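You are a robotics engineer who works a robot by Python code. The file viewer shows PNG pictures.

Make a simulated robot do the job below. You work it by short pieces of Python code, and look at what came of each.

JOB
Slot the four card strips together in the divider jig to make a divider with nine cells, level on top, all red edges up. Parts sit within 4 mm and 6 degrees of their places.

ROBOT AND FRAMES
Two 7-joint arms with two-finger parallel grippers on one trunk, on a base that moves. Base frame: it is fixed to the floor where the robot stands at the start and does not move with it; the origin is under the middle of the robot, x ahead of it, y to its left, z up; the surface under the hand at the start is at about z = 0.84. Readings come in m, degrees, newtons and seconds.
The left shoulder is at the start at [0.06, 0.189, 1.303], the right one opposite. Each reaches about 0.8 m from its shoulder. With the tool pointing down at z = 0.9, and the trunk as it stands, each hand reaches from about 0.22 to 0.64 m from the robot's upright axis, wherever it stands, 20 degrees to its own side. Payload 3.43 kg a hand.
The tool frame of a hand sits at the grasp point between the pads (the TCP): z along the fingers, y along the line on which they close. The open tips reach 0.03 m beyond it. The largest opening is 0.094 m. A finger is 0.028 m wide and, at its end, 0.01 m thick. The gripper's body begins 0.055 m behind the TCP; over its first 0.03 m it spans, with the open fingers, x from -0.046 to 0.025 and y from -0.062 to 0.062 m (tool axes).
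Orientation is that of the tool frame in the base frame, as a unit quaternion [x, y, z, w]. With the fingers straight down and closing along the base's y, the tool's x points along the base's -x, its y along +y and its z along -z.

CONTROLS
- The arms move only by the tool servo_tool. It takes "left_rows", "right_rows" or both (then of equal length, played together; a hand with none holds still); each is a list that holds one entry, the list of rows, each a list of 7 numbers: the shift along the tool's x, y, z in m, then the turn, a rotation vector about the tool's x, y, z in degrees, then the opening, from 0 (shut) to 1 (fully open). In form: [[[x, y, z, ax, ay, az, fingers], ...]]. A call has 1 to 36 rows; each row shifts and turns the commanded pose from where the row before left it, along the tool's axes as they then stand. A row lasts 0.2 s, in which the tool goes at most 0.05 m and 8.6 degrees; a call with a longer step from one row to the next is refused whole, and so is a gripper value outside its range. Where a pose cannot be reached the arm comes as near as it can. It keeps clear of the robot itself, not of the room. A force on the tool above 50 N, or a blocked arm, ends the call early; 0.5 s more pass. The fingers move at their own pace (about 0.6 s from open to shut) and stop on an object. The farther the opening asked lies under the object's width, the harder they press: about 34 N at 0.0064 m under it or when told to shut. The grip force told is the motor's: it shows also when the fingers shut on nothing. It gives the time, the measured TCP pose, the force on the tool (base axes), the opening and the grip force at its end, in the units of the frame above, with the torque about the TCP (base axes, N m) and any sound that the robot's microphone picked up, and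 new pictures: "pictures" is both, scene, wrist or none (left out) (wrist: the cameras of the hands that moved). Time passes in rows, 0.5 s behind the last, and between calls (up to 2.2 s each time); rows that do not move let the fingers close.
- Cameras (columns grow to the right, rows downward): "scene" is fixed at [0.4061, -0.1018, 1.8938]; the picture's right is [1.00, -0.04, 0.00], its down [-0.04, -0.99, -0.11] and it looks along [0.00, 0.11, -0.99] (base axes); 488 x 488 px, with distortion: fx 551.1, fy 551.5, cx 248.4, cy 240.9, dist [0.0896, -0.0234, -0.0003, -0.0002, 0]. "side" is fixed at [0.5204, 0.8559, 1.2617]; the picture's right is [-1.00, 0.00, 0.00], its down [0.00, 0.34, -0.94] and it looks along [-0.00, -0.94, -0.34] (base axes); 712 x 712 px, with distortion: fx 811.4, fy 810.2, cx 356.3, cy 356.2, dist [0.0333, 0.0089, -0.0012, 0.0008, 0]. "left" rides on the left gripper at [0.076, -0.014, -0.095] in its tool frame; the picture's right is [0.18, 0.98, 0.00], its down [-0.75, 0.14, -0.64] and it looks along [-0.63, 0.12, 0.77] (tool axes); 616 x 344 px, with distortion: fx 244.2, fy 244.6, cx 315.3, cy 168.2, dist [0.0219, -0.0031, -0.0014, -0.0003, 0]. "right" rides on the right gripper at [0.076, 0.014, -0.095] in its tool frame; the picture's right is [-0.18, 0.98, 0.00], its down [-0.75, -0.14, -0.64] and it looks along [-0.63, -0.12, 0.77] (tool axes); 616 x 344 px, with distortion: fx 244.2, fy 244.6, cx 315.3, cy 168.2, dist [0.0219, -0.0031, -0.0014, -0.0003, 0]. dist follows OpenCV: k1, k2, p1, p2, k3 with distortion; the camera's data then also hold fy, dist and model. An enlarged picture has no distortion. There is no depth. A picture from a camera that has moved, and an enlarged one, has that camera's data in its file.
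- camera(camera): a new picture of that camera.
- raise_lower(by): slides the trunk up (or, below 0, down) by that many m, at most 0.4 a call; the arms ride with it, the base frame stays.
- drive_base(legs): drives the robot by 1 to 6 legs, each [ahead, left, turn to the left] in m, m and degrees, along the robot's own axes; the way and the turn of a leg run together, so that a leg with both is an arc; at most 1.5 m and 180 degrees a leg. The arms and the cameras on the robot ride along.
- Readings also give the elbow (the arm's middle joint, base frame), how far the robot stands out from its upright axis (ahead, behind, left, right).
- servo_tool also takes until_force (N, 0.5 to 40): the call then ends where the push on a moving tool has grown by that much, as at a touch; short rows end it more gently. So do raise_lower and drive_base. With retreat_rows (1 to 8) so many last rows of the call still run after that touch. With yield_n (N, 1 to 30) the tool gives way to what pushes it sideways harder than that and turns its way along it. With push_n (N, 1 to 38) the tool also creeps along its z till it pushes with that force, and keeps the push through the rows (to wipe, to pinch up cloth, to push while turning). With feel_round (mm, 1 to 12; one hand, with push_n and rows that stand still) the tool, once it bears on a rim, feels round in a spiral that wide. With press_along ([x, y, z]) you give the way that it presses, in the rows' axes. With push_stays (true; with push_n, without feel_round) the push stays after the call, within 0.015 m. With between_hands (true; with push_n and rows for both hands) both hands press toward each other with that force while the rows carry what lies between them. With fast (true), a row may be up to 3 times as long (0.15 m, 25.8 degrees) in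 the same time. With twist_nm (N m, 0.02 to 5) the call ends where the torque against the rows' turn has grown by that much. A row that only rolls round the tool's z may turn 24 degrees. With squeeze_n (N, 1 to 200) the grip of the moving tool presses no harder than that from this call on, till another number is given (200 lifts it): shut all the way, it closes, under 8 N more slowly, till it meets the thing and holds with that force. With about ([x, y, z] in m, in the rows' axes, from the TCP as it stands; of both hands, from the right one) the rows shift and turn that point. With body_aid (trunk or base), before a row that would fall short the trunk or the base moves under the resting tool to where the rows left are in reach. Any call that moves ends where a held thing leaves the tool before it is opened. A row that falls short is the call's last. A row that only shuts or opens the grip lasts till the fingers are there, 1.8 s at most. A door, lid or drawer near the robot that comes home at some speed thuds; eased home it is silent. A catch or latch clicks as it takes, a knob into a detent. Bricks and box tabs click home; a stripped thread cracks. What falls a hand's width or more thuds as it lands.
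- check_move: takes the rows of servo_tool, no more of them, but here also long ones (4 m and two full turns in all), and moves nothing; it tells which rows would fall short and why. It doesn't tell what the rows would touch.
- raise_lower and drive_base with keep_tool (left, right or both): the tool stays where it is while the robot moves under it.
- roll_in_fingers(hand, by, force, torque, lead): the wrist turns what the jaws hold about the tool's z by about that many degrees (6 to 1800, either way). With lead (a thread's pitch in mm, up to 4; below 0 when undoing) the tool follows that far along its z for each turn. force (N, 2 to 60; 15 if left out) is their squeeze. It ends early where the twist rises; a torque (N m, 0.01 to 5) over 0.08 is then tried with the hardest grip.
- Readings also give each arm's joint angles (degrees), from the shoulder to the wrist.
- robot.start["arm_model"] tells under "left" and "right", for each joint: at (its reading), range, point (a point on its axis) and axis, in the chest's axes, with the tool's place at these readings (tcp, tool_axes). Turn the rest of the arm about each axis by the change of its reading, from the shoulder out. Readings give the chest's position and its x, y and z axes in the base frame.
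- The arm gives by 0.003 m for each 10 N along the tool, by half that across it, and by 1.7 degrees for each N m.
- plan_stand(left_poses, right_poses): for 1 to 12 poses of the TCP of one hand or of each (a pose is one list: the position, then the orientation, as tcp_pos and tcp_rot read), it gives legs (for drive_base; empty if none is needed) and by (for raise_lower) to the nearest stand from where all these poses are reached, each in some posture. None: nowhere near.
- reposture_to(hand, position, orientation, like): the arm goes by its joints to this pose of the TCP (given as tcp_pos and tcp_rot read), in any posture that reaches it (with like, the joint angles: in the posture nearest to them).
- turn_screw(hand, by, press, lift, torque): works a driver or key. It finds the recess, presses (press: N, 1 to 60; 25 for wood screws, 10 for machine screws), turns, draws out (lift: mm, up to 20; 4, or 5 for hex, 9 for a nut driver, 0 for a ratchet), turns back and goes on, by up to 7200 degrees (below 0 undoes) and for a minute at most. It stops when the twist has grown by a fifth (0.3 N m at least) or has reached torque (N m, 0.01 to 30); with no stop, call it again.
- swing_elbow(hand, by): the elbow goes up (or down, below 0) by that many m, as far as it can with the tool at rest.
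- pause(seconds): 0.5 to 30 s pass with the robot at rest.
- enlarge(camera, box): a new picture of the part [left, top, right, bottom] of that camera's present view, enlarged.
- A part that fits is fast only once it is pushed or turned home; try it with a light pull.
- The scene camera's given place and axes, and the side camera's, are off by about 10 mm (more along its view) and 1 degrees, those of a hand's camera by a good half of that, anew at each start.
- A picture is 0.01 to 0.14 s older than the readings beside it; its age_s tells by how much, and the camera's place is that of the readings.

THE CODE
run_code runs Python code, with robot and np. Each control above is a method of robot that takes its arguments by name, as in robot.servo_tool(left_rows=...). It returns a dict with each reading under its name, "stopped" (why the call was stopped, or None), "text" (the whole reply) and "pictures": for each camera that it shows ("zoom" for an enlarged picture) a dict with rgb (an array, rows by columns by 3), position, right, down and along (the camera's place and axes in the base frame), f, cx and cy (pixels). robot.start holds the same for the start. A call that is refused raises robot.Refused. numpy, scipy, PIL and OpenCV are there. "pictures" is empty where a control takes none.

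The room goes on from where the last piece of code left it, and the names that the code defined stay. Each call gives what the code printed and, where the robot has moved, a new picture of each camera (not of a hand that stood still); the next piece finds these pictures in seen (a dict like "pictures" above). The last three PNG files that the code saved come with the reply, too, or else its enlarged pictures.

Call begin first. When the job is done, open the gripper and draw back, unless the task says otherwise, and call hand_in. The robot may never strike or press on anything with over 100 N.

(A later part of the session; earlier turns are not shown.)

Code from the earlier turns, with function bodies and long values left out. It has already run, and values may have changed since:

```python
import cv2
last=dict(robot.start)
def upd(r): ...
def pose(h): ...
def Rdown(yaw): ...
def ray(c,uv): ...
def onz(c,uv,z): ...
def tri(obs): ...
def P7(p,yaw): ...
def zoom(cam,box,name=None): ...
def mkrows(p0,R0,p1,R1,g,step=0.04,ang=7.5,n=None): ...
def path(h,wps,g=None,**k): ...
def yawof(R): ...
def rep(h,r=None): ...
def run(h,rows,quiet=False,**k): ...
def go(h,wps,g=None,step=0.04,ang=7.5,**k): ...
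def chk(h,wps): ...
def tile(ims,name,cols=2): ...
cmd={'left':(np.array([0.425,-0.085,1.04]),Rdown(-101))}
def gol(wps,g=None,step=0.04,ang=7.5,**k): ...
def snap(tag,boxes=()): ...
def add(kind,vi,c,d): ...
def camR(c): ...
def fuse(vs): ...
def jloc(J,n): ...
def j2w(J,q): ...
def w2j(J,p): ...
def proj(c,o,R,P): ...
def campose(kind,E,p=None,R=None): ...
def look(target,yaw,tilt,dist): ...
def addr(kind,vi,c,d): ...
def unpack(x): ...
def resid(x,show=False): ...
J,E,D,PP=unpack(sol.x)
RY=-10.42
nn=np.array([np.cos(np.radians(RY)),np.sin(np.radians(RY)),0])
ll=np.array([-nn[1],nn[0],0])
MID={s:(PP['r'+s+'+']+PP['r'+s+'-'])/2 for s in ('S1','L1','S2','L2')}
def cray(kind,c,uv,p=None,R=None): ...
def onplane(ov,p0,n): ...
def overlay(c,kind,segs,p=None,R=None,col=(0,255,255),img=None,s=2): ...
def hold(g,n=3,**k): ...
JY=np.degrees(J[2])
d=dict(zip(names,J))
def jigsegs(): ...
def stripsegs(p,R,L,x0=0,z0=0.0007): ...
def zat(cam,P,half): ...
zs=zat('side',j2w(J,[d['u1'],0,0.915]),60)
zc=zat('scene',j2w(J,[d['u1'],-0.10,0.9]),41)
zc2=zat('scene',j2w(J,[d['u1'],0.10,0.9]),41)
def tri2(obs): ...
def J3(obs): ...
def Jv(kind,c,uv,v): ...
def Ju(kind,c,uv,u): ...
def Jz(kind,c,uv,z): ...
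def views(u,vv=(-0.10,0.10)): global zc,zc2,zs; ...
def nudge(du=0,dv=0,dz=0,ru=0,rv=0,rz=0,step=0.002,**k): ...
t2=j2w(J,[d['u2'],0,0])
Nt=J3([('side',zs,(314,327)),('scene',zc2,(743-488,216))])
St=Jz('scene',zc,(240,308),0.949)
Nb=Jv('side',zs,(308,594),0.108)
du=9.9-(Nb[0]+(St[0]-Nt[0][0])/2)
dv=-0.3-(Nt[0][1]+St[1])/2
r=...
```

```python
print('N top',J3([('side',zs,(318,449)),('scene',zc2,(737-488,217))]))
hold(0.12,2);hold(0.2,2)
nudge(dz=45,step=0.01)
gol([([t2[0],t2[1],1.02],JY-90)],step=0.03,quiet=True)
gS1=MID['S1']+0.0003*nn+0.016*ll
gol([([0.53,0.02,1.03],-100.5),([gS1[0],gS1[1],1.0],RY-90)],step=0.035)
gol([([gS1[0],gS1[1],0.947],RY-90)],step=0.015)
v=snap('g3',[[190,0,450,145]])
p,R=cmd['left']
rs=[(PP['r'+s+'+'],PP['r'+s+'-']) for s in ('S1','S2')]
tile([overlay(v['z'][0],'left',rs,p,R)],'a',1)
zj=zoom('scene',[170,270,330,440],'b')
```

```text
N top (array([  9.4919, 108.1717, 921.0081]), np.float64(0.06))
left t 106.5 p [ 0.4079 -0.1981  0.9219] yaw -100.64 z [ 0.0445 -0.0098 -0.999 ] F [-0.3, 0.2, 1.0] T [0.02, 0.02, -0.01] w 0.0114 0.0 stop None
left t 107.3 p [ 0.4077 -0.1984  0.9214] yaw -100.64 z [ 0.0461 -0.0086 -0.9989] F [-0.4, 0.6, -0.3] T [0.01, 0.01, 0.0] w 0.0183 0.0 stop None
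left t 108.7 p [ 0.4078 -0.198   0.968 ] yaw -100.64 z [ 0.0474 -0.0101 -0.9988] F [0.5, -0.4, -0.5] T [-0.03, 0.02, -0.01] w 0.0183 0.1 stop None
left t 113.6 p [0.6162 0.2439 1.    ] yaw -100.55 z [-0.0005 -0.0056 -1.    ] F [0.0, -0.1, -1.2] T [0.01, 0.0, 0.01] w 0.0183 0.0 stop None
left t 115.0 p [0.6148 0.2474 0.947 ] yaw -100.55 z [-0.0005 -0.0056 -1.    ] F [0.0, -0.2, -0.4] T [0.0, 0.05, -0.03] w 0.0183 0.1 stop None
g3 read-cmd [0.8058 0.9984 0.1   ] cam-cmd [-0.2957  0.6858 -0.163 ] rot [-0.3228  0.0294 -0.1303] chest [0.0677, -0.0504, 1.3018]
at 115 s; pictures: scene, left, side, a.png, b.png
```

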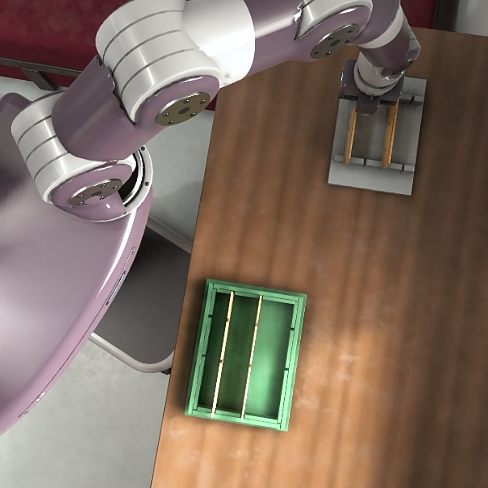

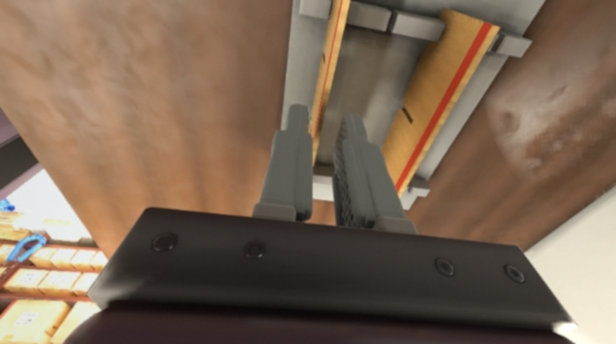

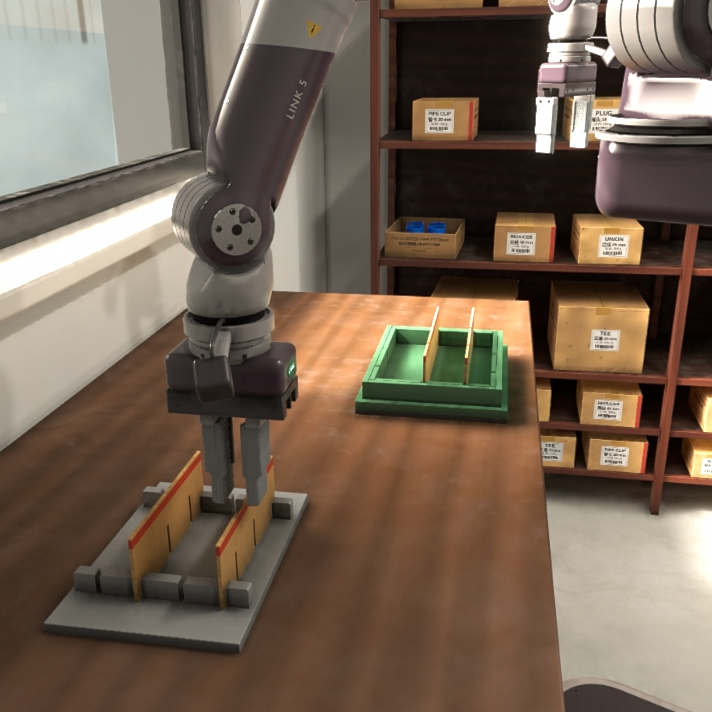

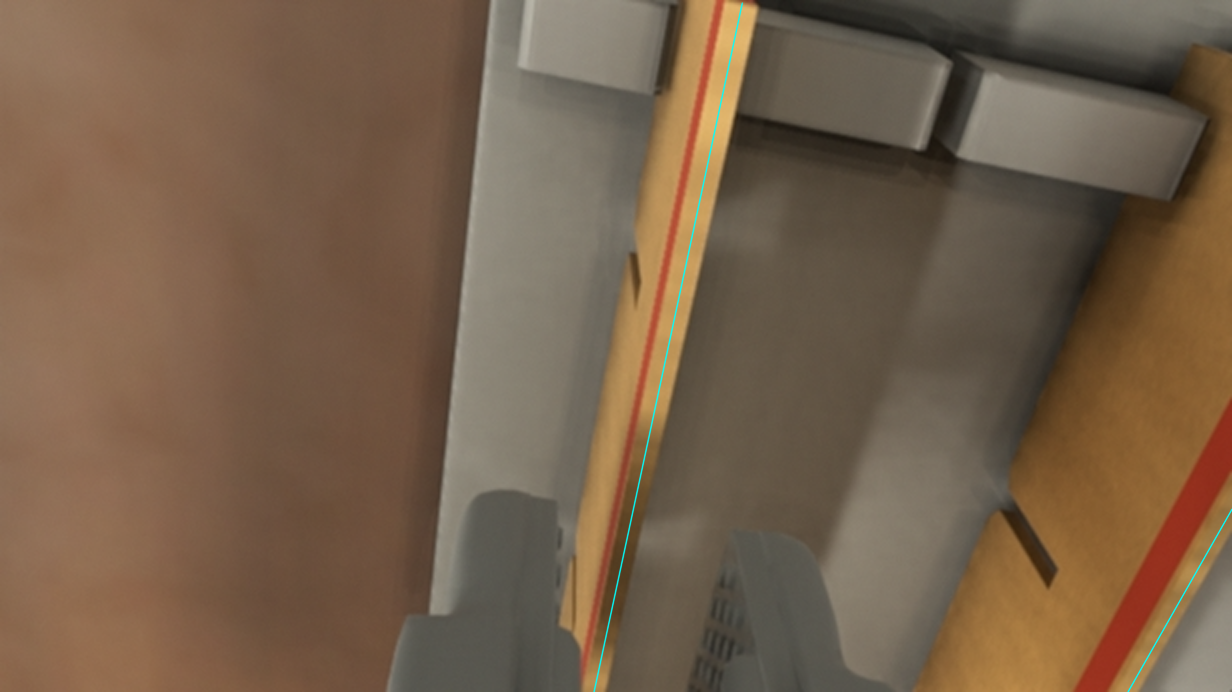

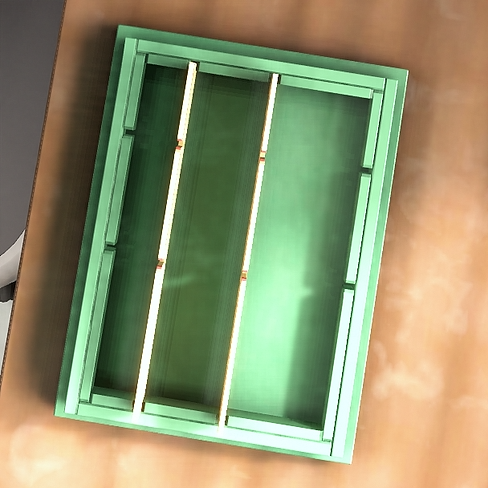

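```python
zl=zat('scene',j2w(J,[-0.016,0.02,0.92]),41);tile([cv2.resize(zl['rgb'],None,fx=2,fy=2,interpolation=cv2.INTER_CUBIC)],'c',1)
gol([([gS1[0],gS1[1],0.917],RY-90)],step=0.01)
hold(0.09,3);hold(0.0,4)
assert last['left_finger_force']>20
gol([([gS1[0],gS1[1],0.941],RY-90)],step=0.005)
gol([([gS1[0],gS1[1],1.03],RY-90)],step=0.02)
t3=j2w(J,[-0.016,d['v2'],0])
gol([([0.52,0.02,1.035],-60),([t3[0],t3[1],1.035],JY)],step=0.03,ang=6)
gol([([t3[0],t3[1],0.995],JY)],step=0.015)
v=snap('p3',[[190,0,450,145]])
p,R=cmd['left']
zs=zat('side',j2w(J,[0,d['v2'],0.93]),70);tile([zs['rgb']],'b',1)
LS=[(j2w(J,[u,-0.108,0.921]),j2w(J,[u,0.108,0.921])) for u in (d['u1'],d['u2'])]
tile([overlay(v['z'][0],'left',LS+jigsegs()+stripsegs(p,R,0.156,-0.016,0.0067),p,R)],'a',1)
```

```text
left t 116.5 p [0.6158 0.2462 0.9159] yaw -100.55 z [-0.0005 -0.0056 -1.    ] F [0.3, -0.6, 0.0] T [-0.03, -0.04, 0.0] w 0.0183 0.1 stop None
left t 117.5 p [0.6125 0.2453 0.9158] yaw -100.71 z [-0.0005 -0.0056 -1.    ] F [0.1, 0.5, 0.1] T [0.0, 0.03, -0.02] w 0.0089 0.0 stop None
left t 118.7 p [0.6128 0.2454 0.9157] yaw -100.71 z [-0.0036 -0.0082 -1.    ] F [0.5, -0.4, 1.4] T [0.05, 0.0, -0.01] w 0.0019 34.1 stop None
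left t 120.2 p [0.6163 0.2467 0.9392] yaw -100.55 z [-0.0036 -0.0082 -1.    ] F [1.2, -0.3, 0.4] T [0.02, -0.01, 0.02] w 0.0019 33.8 stop None
left t 121.6 p [0.6148 0.2484 1.0286] yaw -100.71 z [-0.0036 -0.0082 -1.    ] F [0.3, 0.4, 0.3] T [-0.01, 0.01, 0.04] w 0.0019 34.2 stop None
left t 126.2 p [ 0.3788 -0.206   1.0356] yaw -10.55 z [-0.0043 -0.0036 -1.    ] F [0.1, 0.0, -0.4] T [0.01, 0.0, 0.02] w 0.0019 33.7 stop None
left t 127.3 p [ 0.38   -0.2061  0.9966] yaw -10.55 z [-0.0043 -0.0036 -1.    ] F [-0.7, 0.4, -0.1] T [-0.01, 0.02, 0.01] w 0.0019 34.2 stop None
p3 read-cmd [-0.5289 -0.1695  1.7   ] cam-cmd [-0.0643 -0.0717  1.6659] rot [-0.2072  0.2491 -0.0633] chest [0.0654, -0.0533, 1.3017]
at 128 s; pictures: scene, left, side, c.png, b.png, a.png
```

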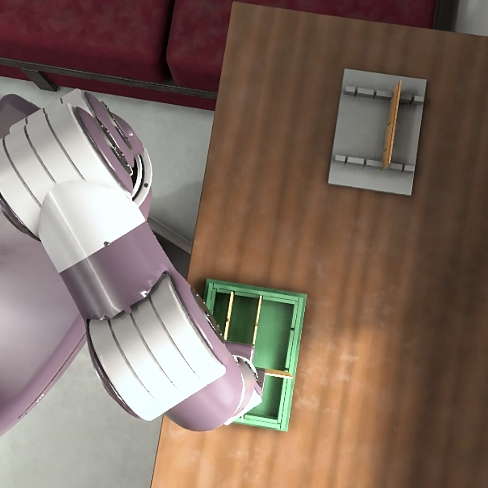

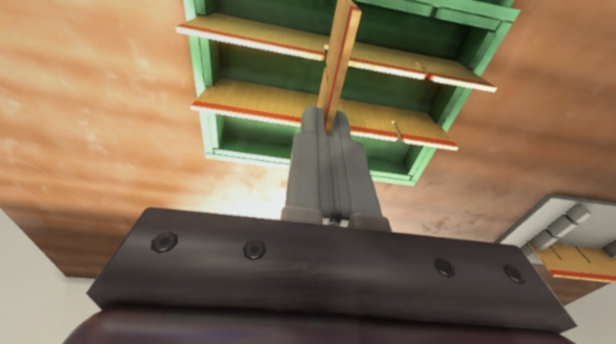

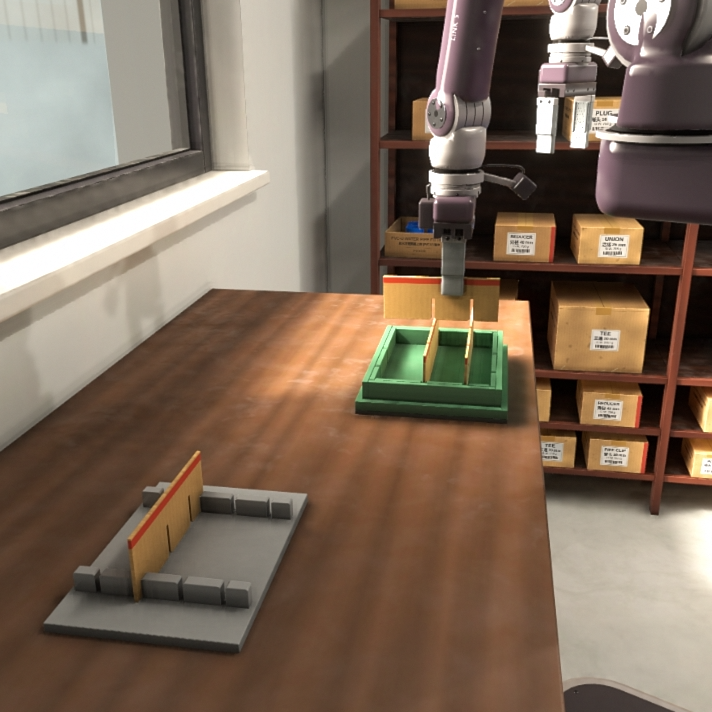

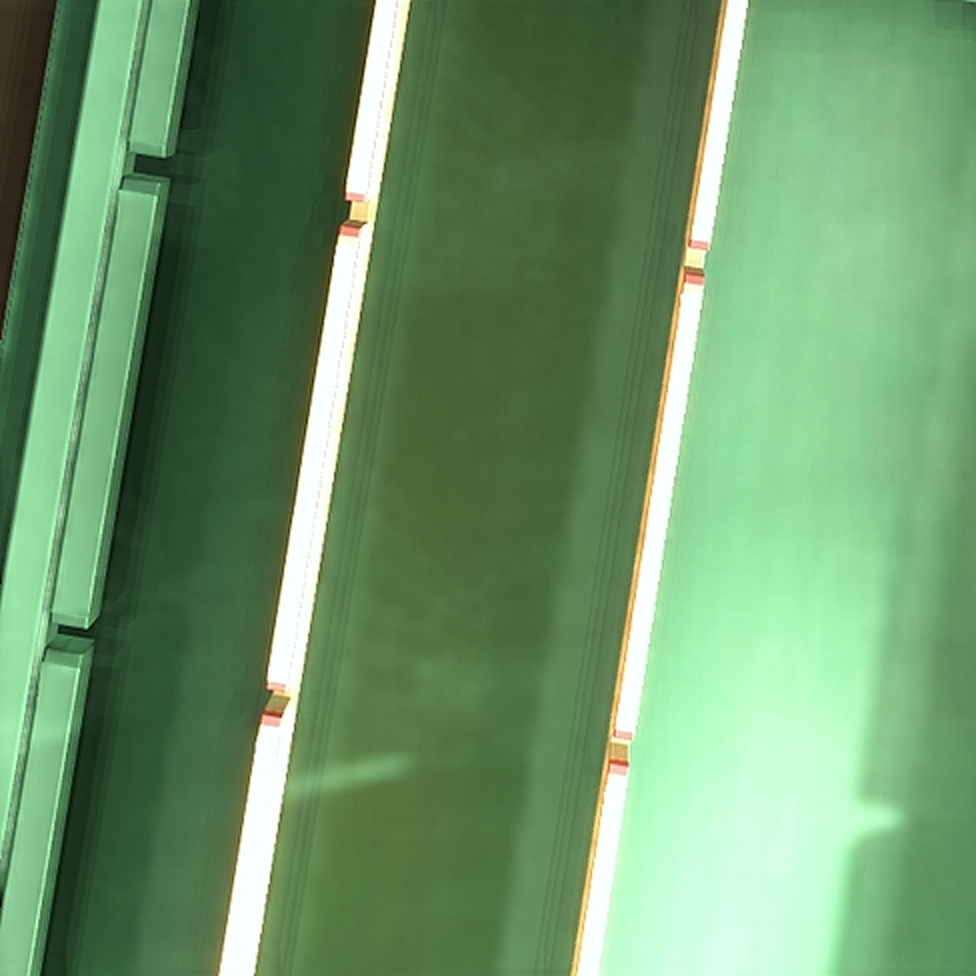

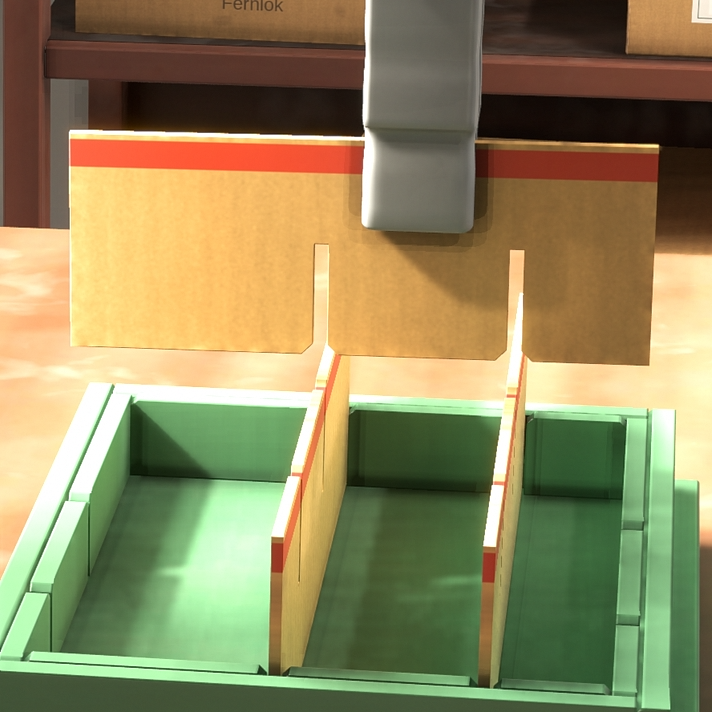

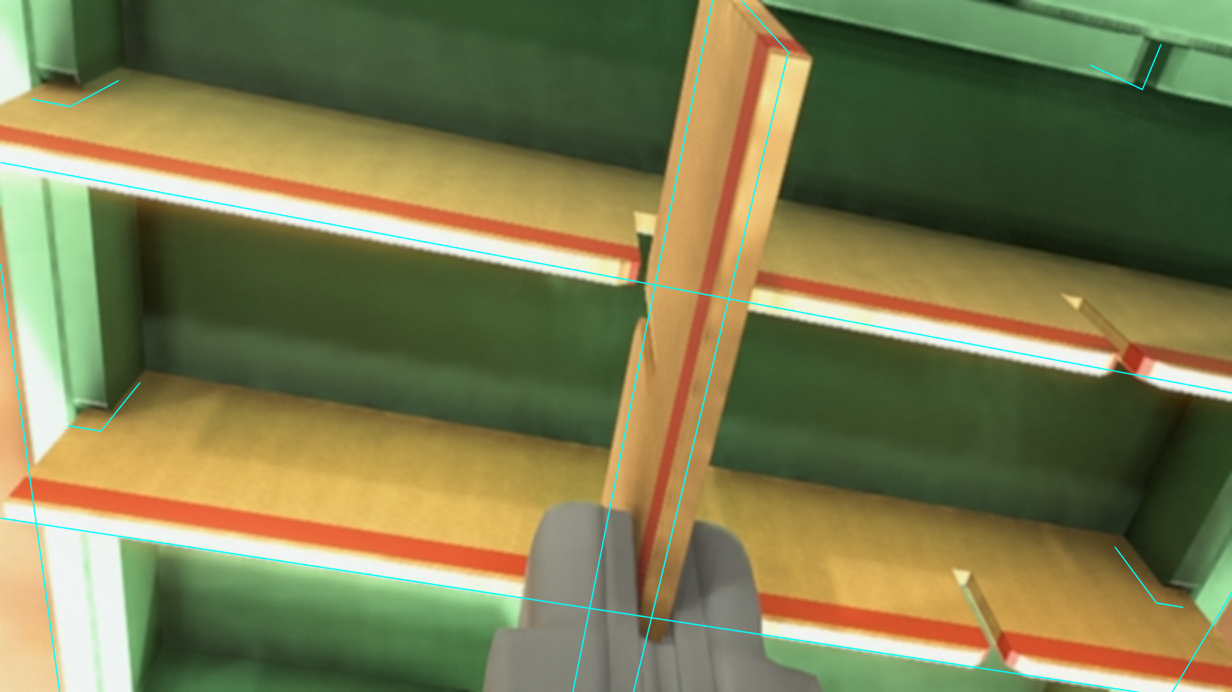

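```python
for uv in [(354,213),(697,261),(276,703),(621,752)]: print('long slot',Jz('scene',zl,((uv[0]-0.5)/2,(uv[1]-0.5)/2),0.920))
for n,uv in dict(Et=(70,131),Eb=(71,346),Wt=(659,145),Wb=(650,365),s2=(321,244),s1=(517,250),s2b=(319,345),s1b=(514,352)).items(): print(n,Jv('side',zs,uv,-0.0125))
print('long tops',Jv('side',zs,(322,386),-0.014),Jv('side',zs,(511,391),-0.014))
zc=zat('scene',j2w(J,[0.05,-0.014,0.93]),41)
tile([overlay(zc,'scene',stripsegs(p,R,0.156,-0.016,0.0067)+jigsegs())],'c',1)
tile([cv2.resize(zc['rgb'],None,fx=2,fy=2,interpolation=cv2.INTER_CUBIC)],'b',1)
```

```text
long slot [-41.643   57.5046 920.    ]
long slot [  9.5003  58.4252 920.    ]
long slot [-41.6415 -14.5325 920.    ]
long slot [  9.4162 -13.6422 920.    ]
Et [ 78.161  -12.5    989.5596]
Eb [ 77.7297 -12.5    929.2496]
Wt [-77.4084 -12.5    991.3415]
Wb [-78.118 -12.5   931.012]
s2 [ 10.2556 -12.5    960.8953]
s1 [-41.753  -12.5    961.3585]
s2b [ 10.1308 -12.5    932.5974]
s1b [-42.0768 -12.5    932.9989]
long tops [  9.1643 -14.     920.5287] [-41.6643 -14.     921.5128]
at 128 s; pictures: c.png, b.png
```

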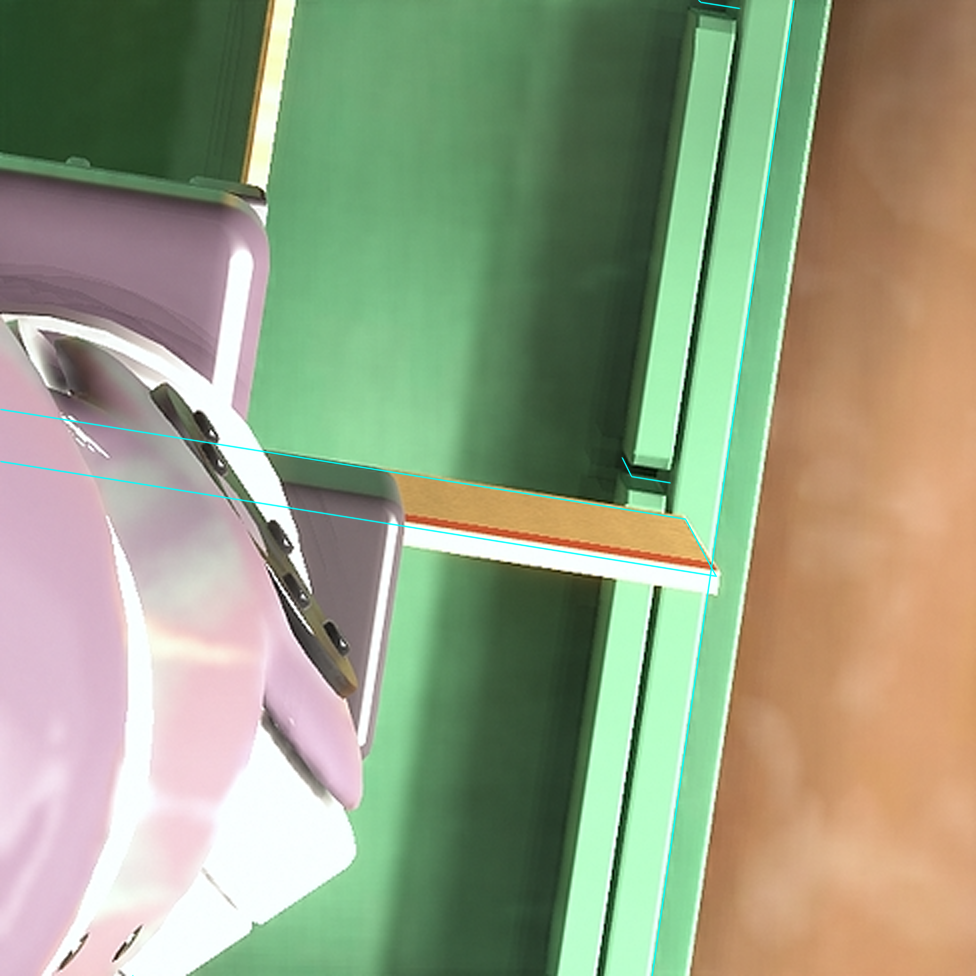

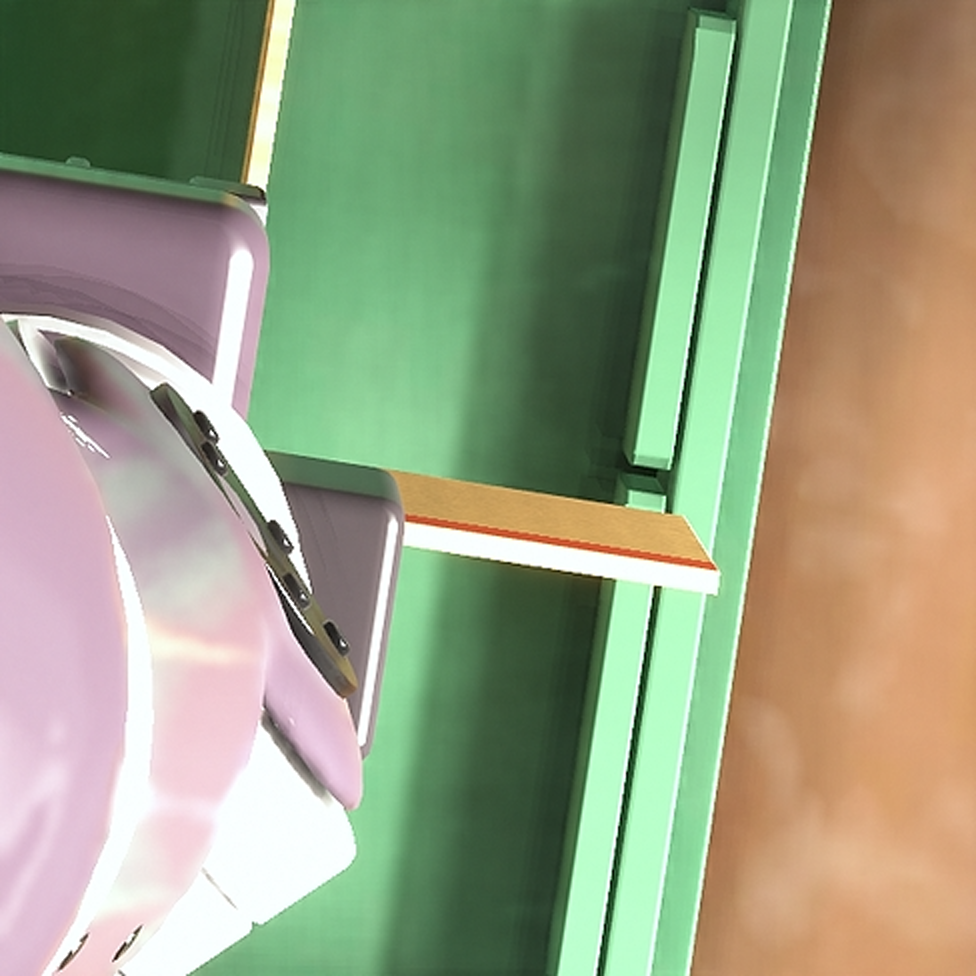

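```python
nudge(rv=-0.65,rz=0.3,du=-0.7,dv=0.4)
nudge(dz=-6);hold(0,2)
def views2(vv):
    global zs,zc,zh
    zs=zat('side',j2w(J,[0,vv,0.92]),70);tile([zs['rgb']],'b',1)
    zc=zat('scene',j2w(J,[0.05,vv,0.92]),41);tile([cv2.resize(zc['rgb'],None,fx=2,fy=2,interpolation=cv2.INTER_CUBIC)],'c',1)
    zh=zoom('left',[240,0,420,101]);tile([zh['rgb']],'a',1)
views2(d['v2'])
```

```text
left t 128.3 p [ 0.3804 -0.2055  0.9945] yaw -10.44 z [ 0.01   -0.0009 -1.    ] F [0.6, 0.5, 0.6] T [0.01, 0.02, -0.04] w 0.0019 34.6 stop None
left t 129.6 p [ 0.3794 -0.2045  0.9886] yaw -10.55 z [ 0.01   -0.0009 -1.    ] F [0.2, 0.4, 0.4] T [-0.01, 0.04, 0.0] w 0.0019 33.8 stop None
left t 130.0 p [ 0.3798 -0.2048  0.9888] yaw -10.55 z [ 0.01   -0.0009 -1.    ] F [-0.5, -0.6, 0.3] T [-0.04, 0.01, -0.01] w 0.0019 33.9 stop None
at 130 s; pictures: scene, left, side, b.png, c.png, a.png
```

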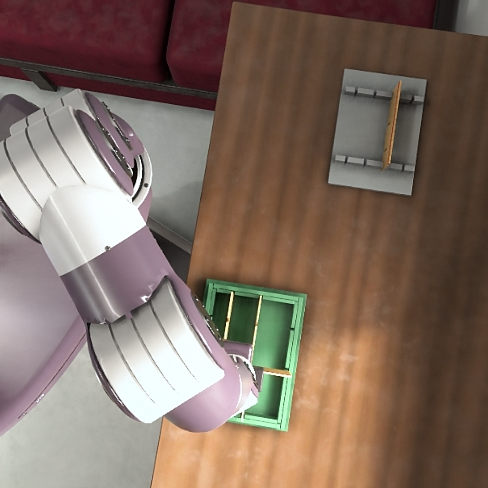

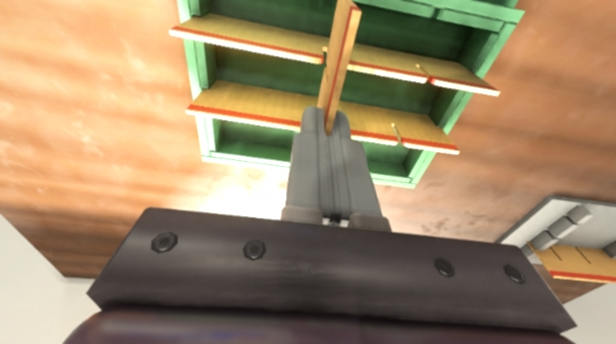

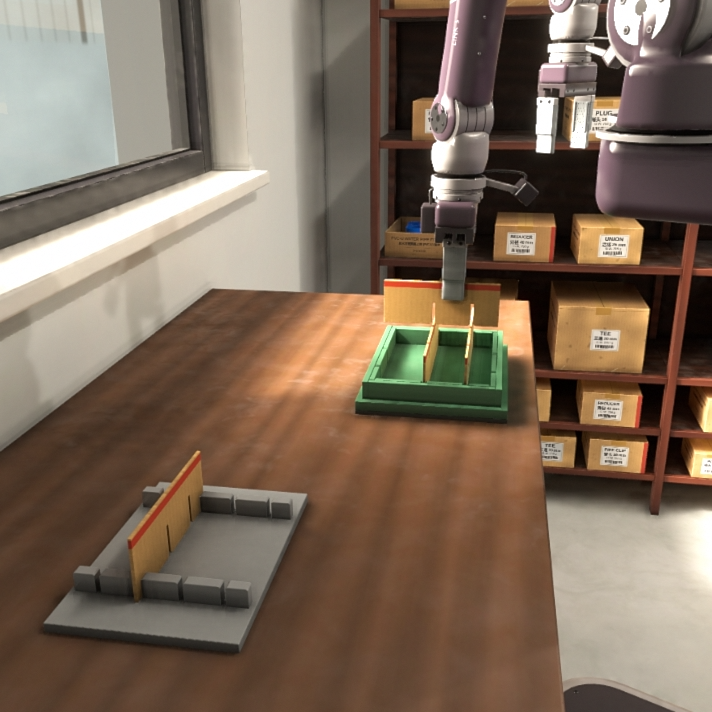

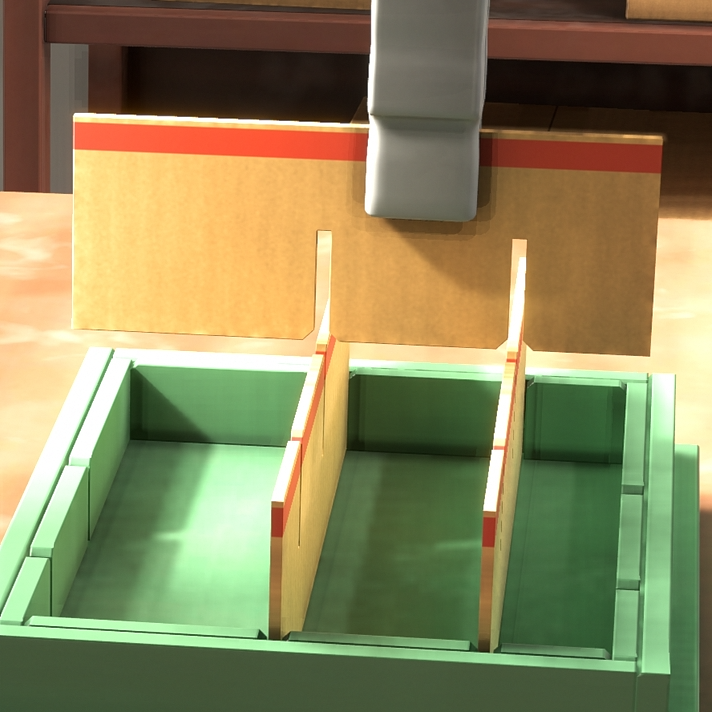

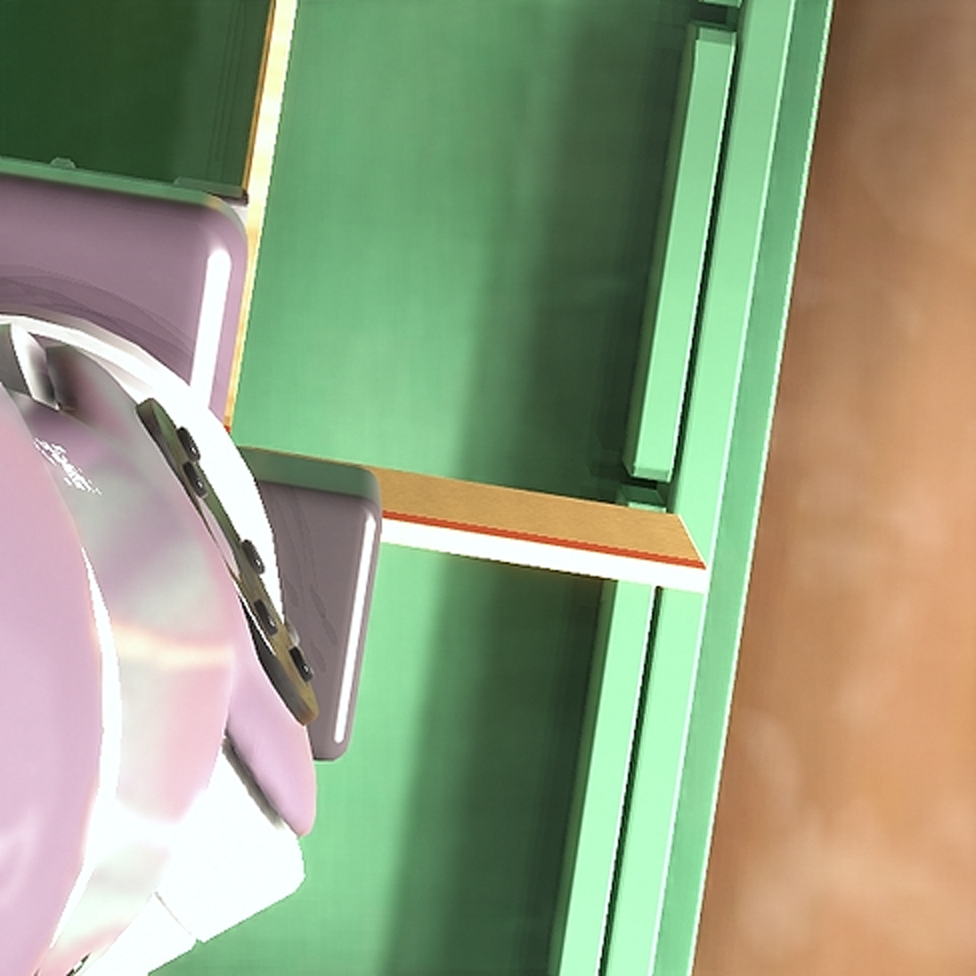

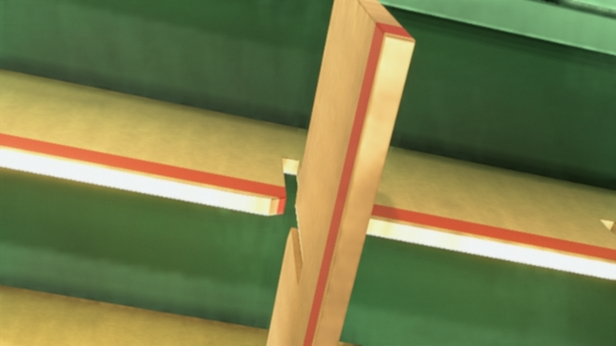

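```python
for n,uv in dict(Et=(74,115),Eb=(73,329),Wt=(663,137),Wb=(650,356),s2b=(322,330),s1b=(516,340)).items(): print(n,Jv('side',zs,uv,-0.0125))
print('Eb N face',Jz('scene',zc,(340.5,257),0.924),'Et N face',Jz('scene',zc,(354,284),0.984))
r=nudge(dz=-14,until_force=3)
hold(0,3);print(cmd['left'][0])
views2(d['v2'])
```

```text
Et [ 77.0632 -12.5    984.1922]
Eb [ 77.1635 -12.5    923.9503]
Wt [-78.8196 -12.5    983.9471]
Wb [-78.4918 -12.5    923.5744]
s2b [  9.1847 -12.5    926.8071]
s1b [-42.8684 -12.5    926.399 ]
Eb N face [ 77.5282 -12.3243 924.    ] Et N face [ 77.0736 -12.1558 984.    ]
left t 132.0 p [ 0.3806 -0.2047  0.9763] yaw -10.55 z [ 0.01   -0.0009 -1.    ] F [-0.6, 0.3, -0.5] T [0.0, 0.04, 0.01] w 0.0019 34.2 stop None
left t 132.7 p [ 0.3805 -0.2046  0.9764] yaw -10.55 z [ 0.01   -0.0009 -1.    ] F [0.1, -0.1, -0.7] T [0.02, -0.02, 0.01] w 0.0019 34.3 stop None
[ 0.3799 -0.2052  0.975 ]
at 133 s; pictures: scene, left, side, b.png, c.png, a.png
```

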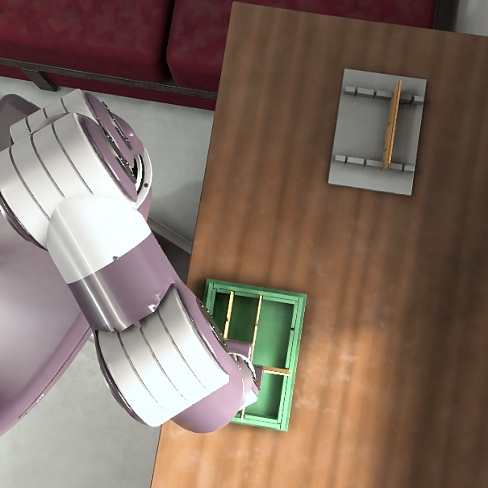

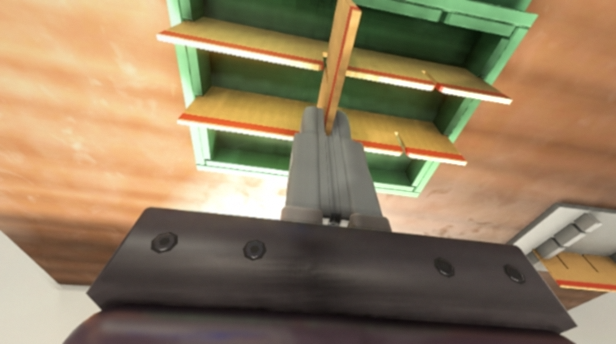

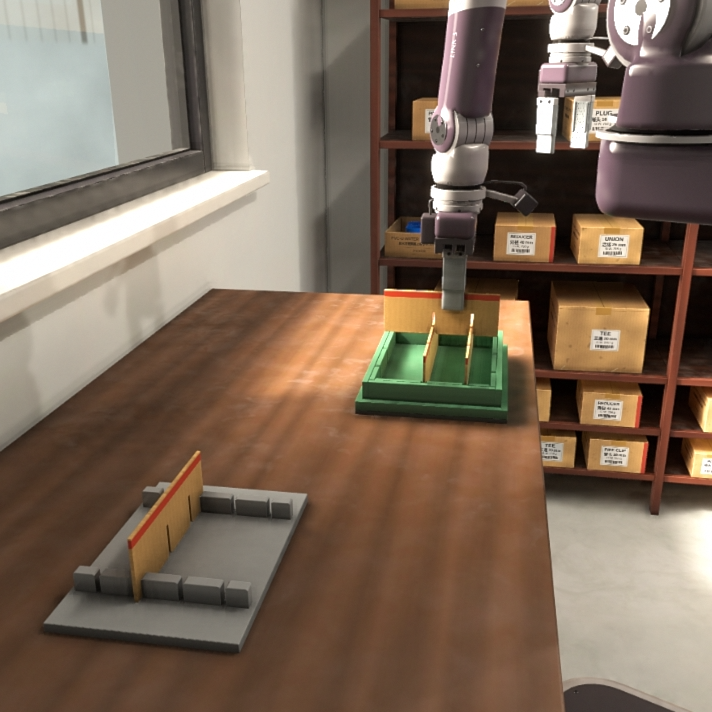

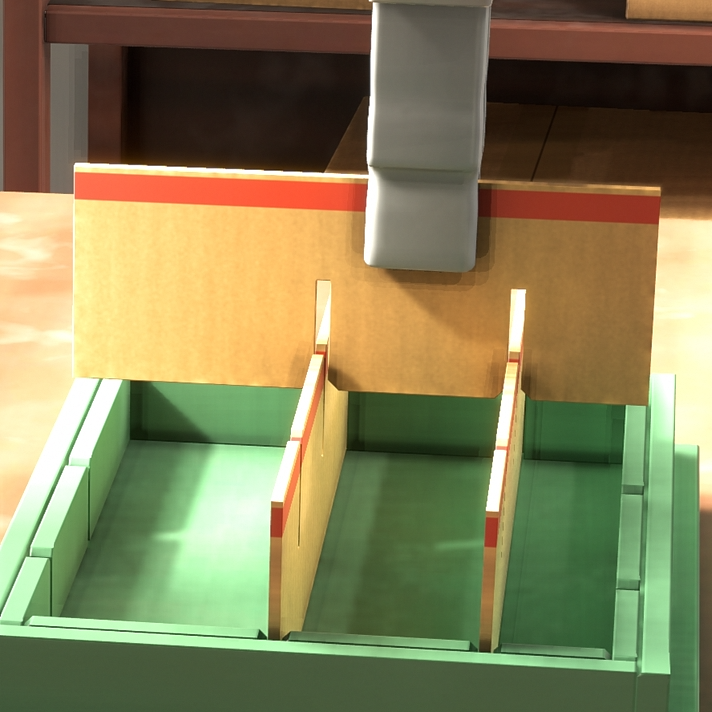

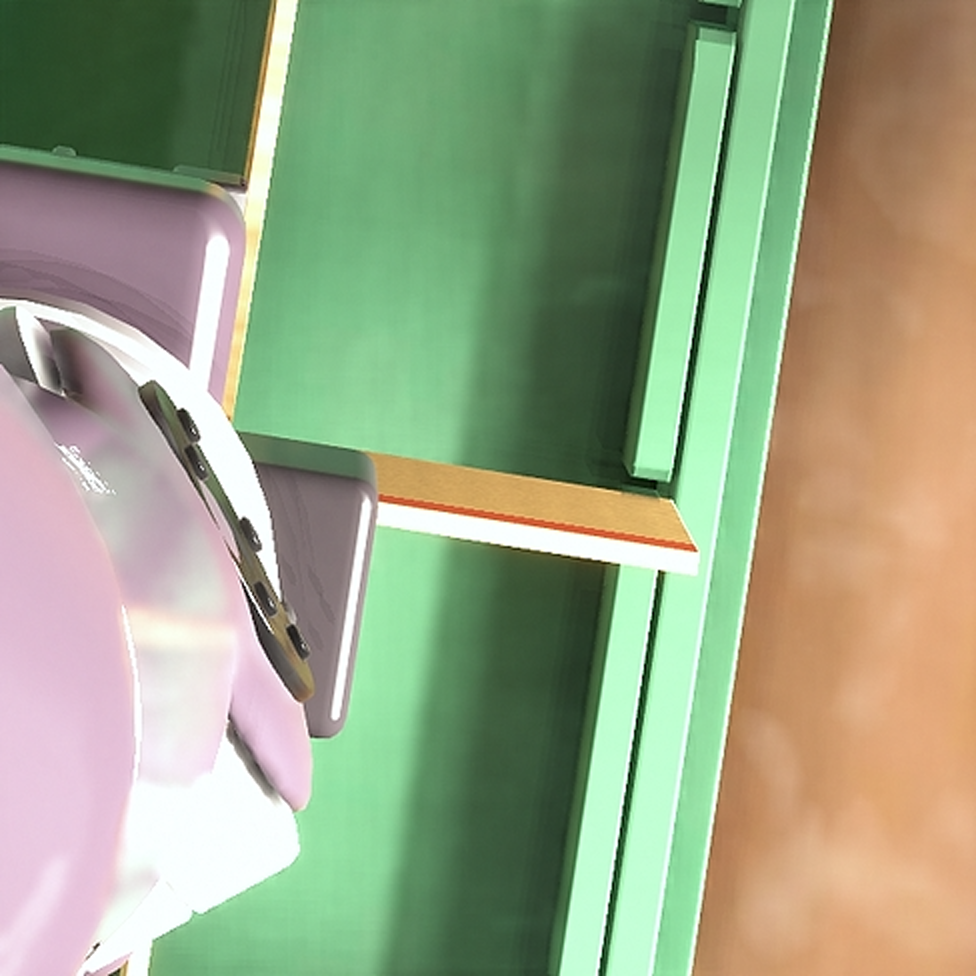

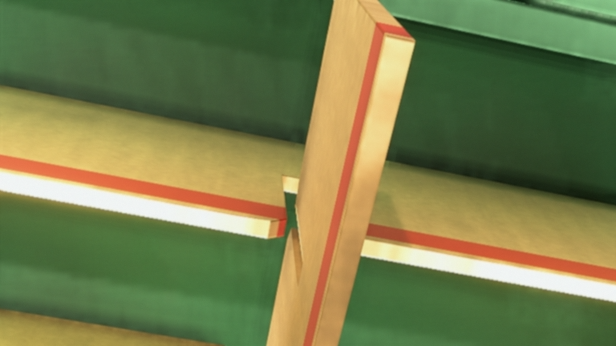

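```python
r=nudge(du=0.4,dz=-21,until_force=4)
if not r['stopped']: r=nudge(dz=-10,until_force=4)
if not r['stopped']: r=nudge(dz=-14,until_force=5)
if not r['stopped']: r=nudge(dz=-8,step=0.001,until_force=4)
hold(0,3);print(cmd['left'][0])
views2(d['v2'])
```

```text
left t 135.3 p [ 0.3787 -0.2037  0.9558] yaw -10.55 z [ 0.008  -0.0007 -1.    ] F [0.0, -0.8, 0.7] T [0.02, 0.0, 0.0] w 0.0019 34.4 stop None
left t 137.0 p [ 0.3787 -0.206   0.9445] yaw -10.44 z [ 0.0118 -0.0031 -0.9999] F [0.2, -1.4, 0.6] T [-0.1, -0.03, -0.15] w 0.0019 34.2 stop None
left t 138.9 p [ 0.3804 -0.2046  0.9329] yaw -10.44 z [ 0.0118 -0.0031 -0.9999] F [-0.5, -1.4, 0.7] T [-0.07, -0.05, -0.11] w 0.0019 33.7 stop None
left t 140.9 p [ 0.3787 -0.2058  0.9279] yaw -10.21 z [ 0.01   -0.0009 -0.9999] F [-0.3, -0.5, -1.2] T [-0.01, 0.01, -0.05] w 0.0019 34.1 stop stopped in row 8 (left hand): the force on the tool changed by as much as was asked; the commanded pose now lies on the row's line, as far along as the tool got
: [[0.8277, -0.5612, -0.0012], [0.5612, 0.8277, 0.0008], [0.0006, -0.0014, 1.0]]
stops so far: 1
stopped in row 8 (left hand): the force on the tool changed by as much as was asked; the commanded pose now lies on the row's line, as far along as the tool got
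left t 141.6 p [ 0.3788 -0.2059  0.9279] yaw -10.21 z [ 0.0101  0.0011 -0.9999] F [-0.1, 0.6, 0.2] T [0.0, 0.05, -0.07] w 0.0019 34.1 stop None
[ 0.3803 -0.2053  0.9279]
at 142 s; pictures: scene, left, side, b.png, c.png, a.png
```

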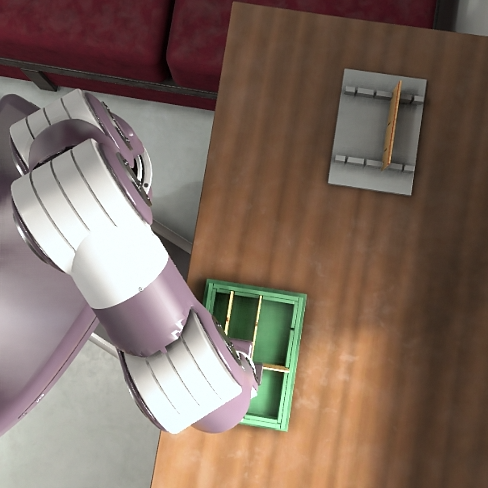

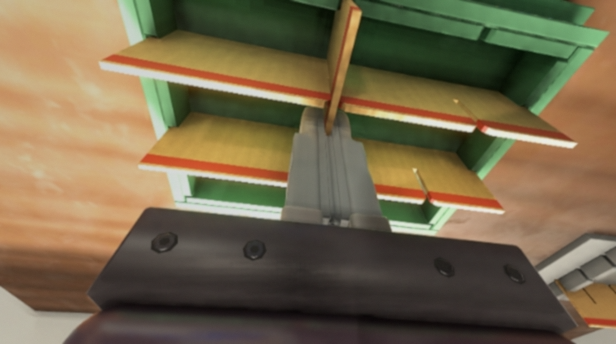

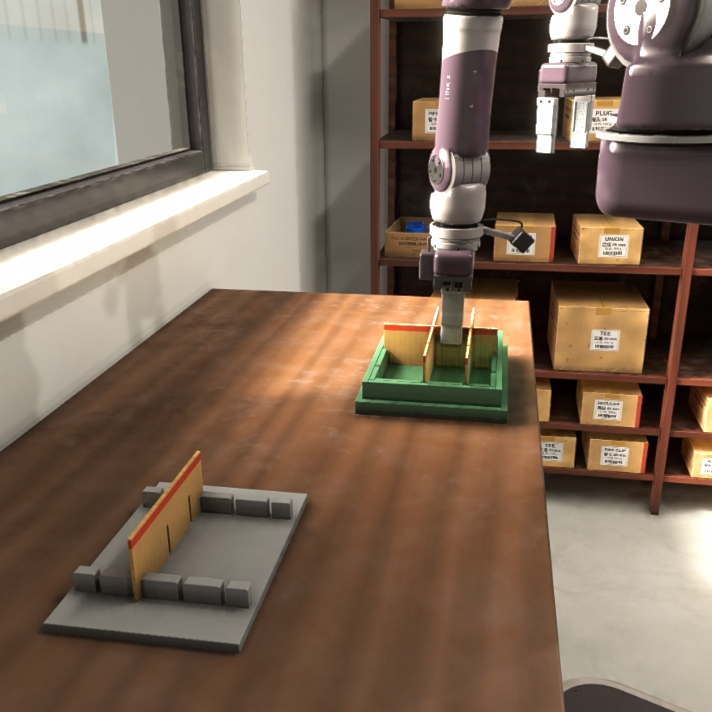

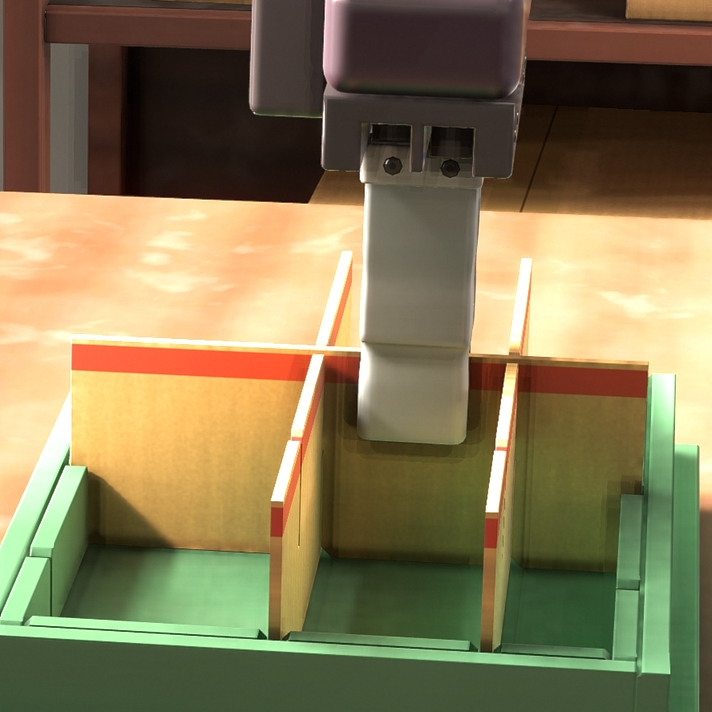

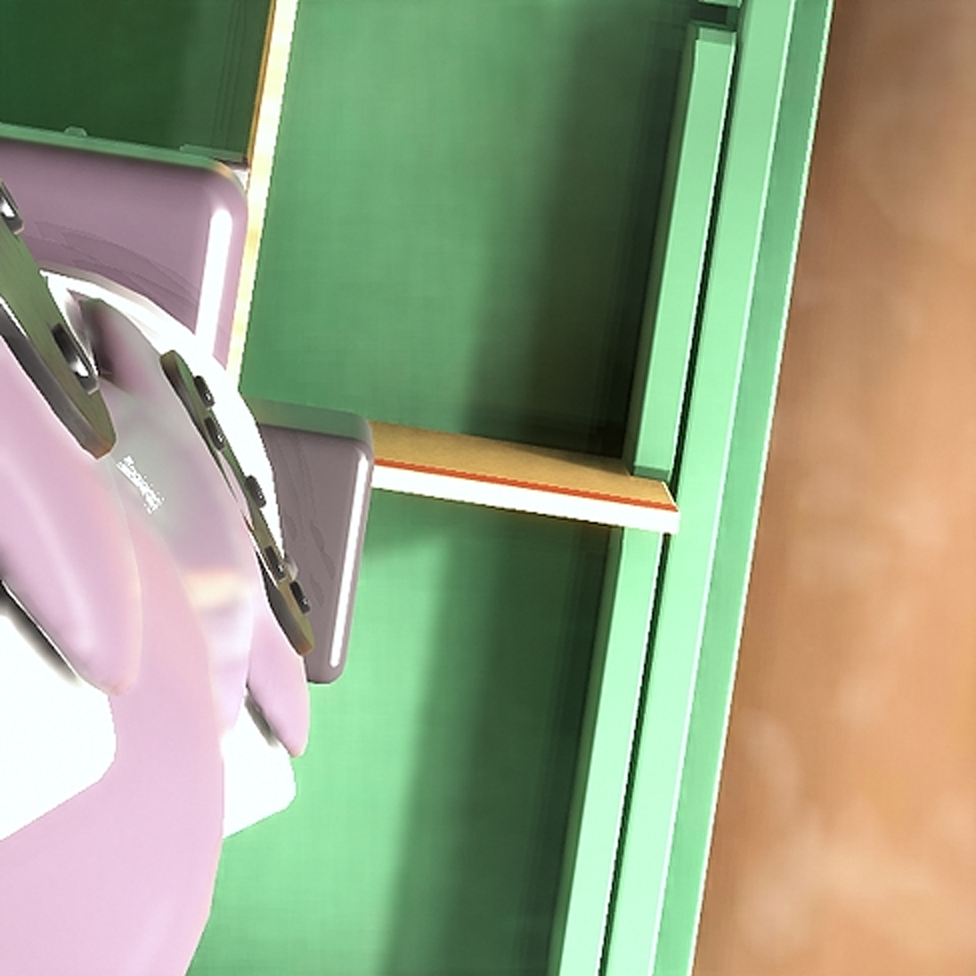

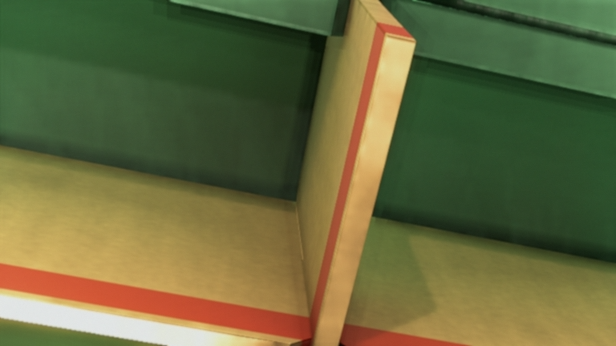

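```python
for n,uv in dict(Et=(72,342),Wt=(648,363)).items(): print(n,Jv('side',zs,uv,-0.0125))
cmd['left']=(np.array([*cmd['left'][0][:2],0.927]),cmd['left'][1])
hold(0.1,2);hold(0.2,2)
nudge(dz=40,step=0.01)
gol([([t3[0],t3[1],1.02],JY)],step=0.03,quiet=True)
gS2=MID['S2']+0.0008*nn-0.016*ll
gol([([0.55,0.02,1.03],35),([gS2[0],gS2[1],1.0],RY+90)],step=0.035)
gol([([gS2[0],gS2[1],0.947],RY+90)],step=0.015)
v=snap('g4',[[190,0,450,145]])
p,R=cmd['left']
rs=[(PP['r'+s+'+'],PP['r'+s+'-']) for s in ('S2',)]
tile([overlay(v['z'][0],'left',rs,p,R)],'a',1)
zj=zoom('scene',[170,270,330,440],'b')
zl=zat('scene',j2w(J,[-0.016,0.02,0.92]),41);tile([cv2.resize(zl['rgb'],None,fx=2,fy=2,interpolation=cv2.INTER_CUBIC)],'c',1)
```

```text
Et [ 77.4292 -12.5    920.2057]
Wt [-78.0641 -12.5    921.5864]
left t 142.4 p [ 0.3804 -0.2045  0.9263] yaw -10.21 z [ 0.0101  0.0011 -0.9999] F [1.0, 0.1, -0.4] T [-0.04, -0.02, 0.02] w 0.0096 0.0 stop None
left t 143.2 p [ 0.3802 -0.2044  0.9258] yaw -10.21 z [ 0.0094 -0.0069 -0.9999] F [-0.4, -0.3, 0.3] T [0.0, -0.03, 0.01] w 0.0184 0.1 stop None
left t 144.6 p [ 0.3788 -0.2043  0.968 ] yaw -10.33 z [ 0.0092 -0.0089 -0.9999] F [-0.1, 0.1, 0.3] T [0.0, -0.01, -0.02] w 0.0184 0.0 stop None
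left t 150.2 p [0.6808 0.2019 0.9971] yaw 79.29 z [ 0.  0. -1.] F [-0.1, -0.6, 0.6] T [0.01, 0.04, 0.02] w 0.0184 0.2 stop None
left t 151.6 p [0.6794 0.2019 0.9453] yaw 79.29 z [-0.0015 -0.0013 -1.    ] F [-0.3, 0.5, 0.5] T [-0.03, -0.01, -0.02] w 0.0184 0.1 stop None
g4 read-cmd [-0.226  -1.5154 -1.6   ] cam-cmd [ 0.3438 -0.1376 -2.7   ] rot [ 0.      0.     -0.2917] chest [0.0672, -0.0499, 1.3017]
at 152 s; pictures: scene, left, side, a.png, b.png, c.png
```

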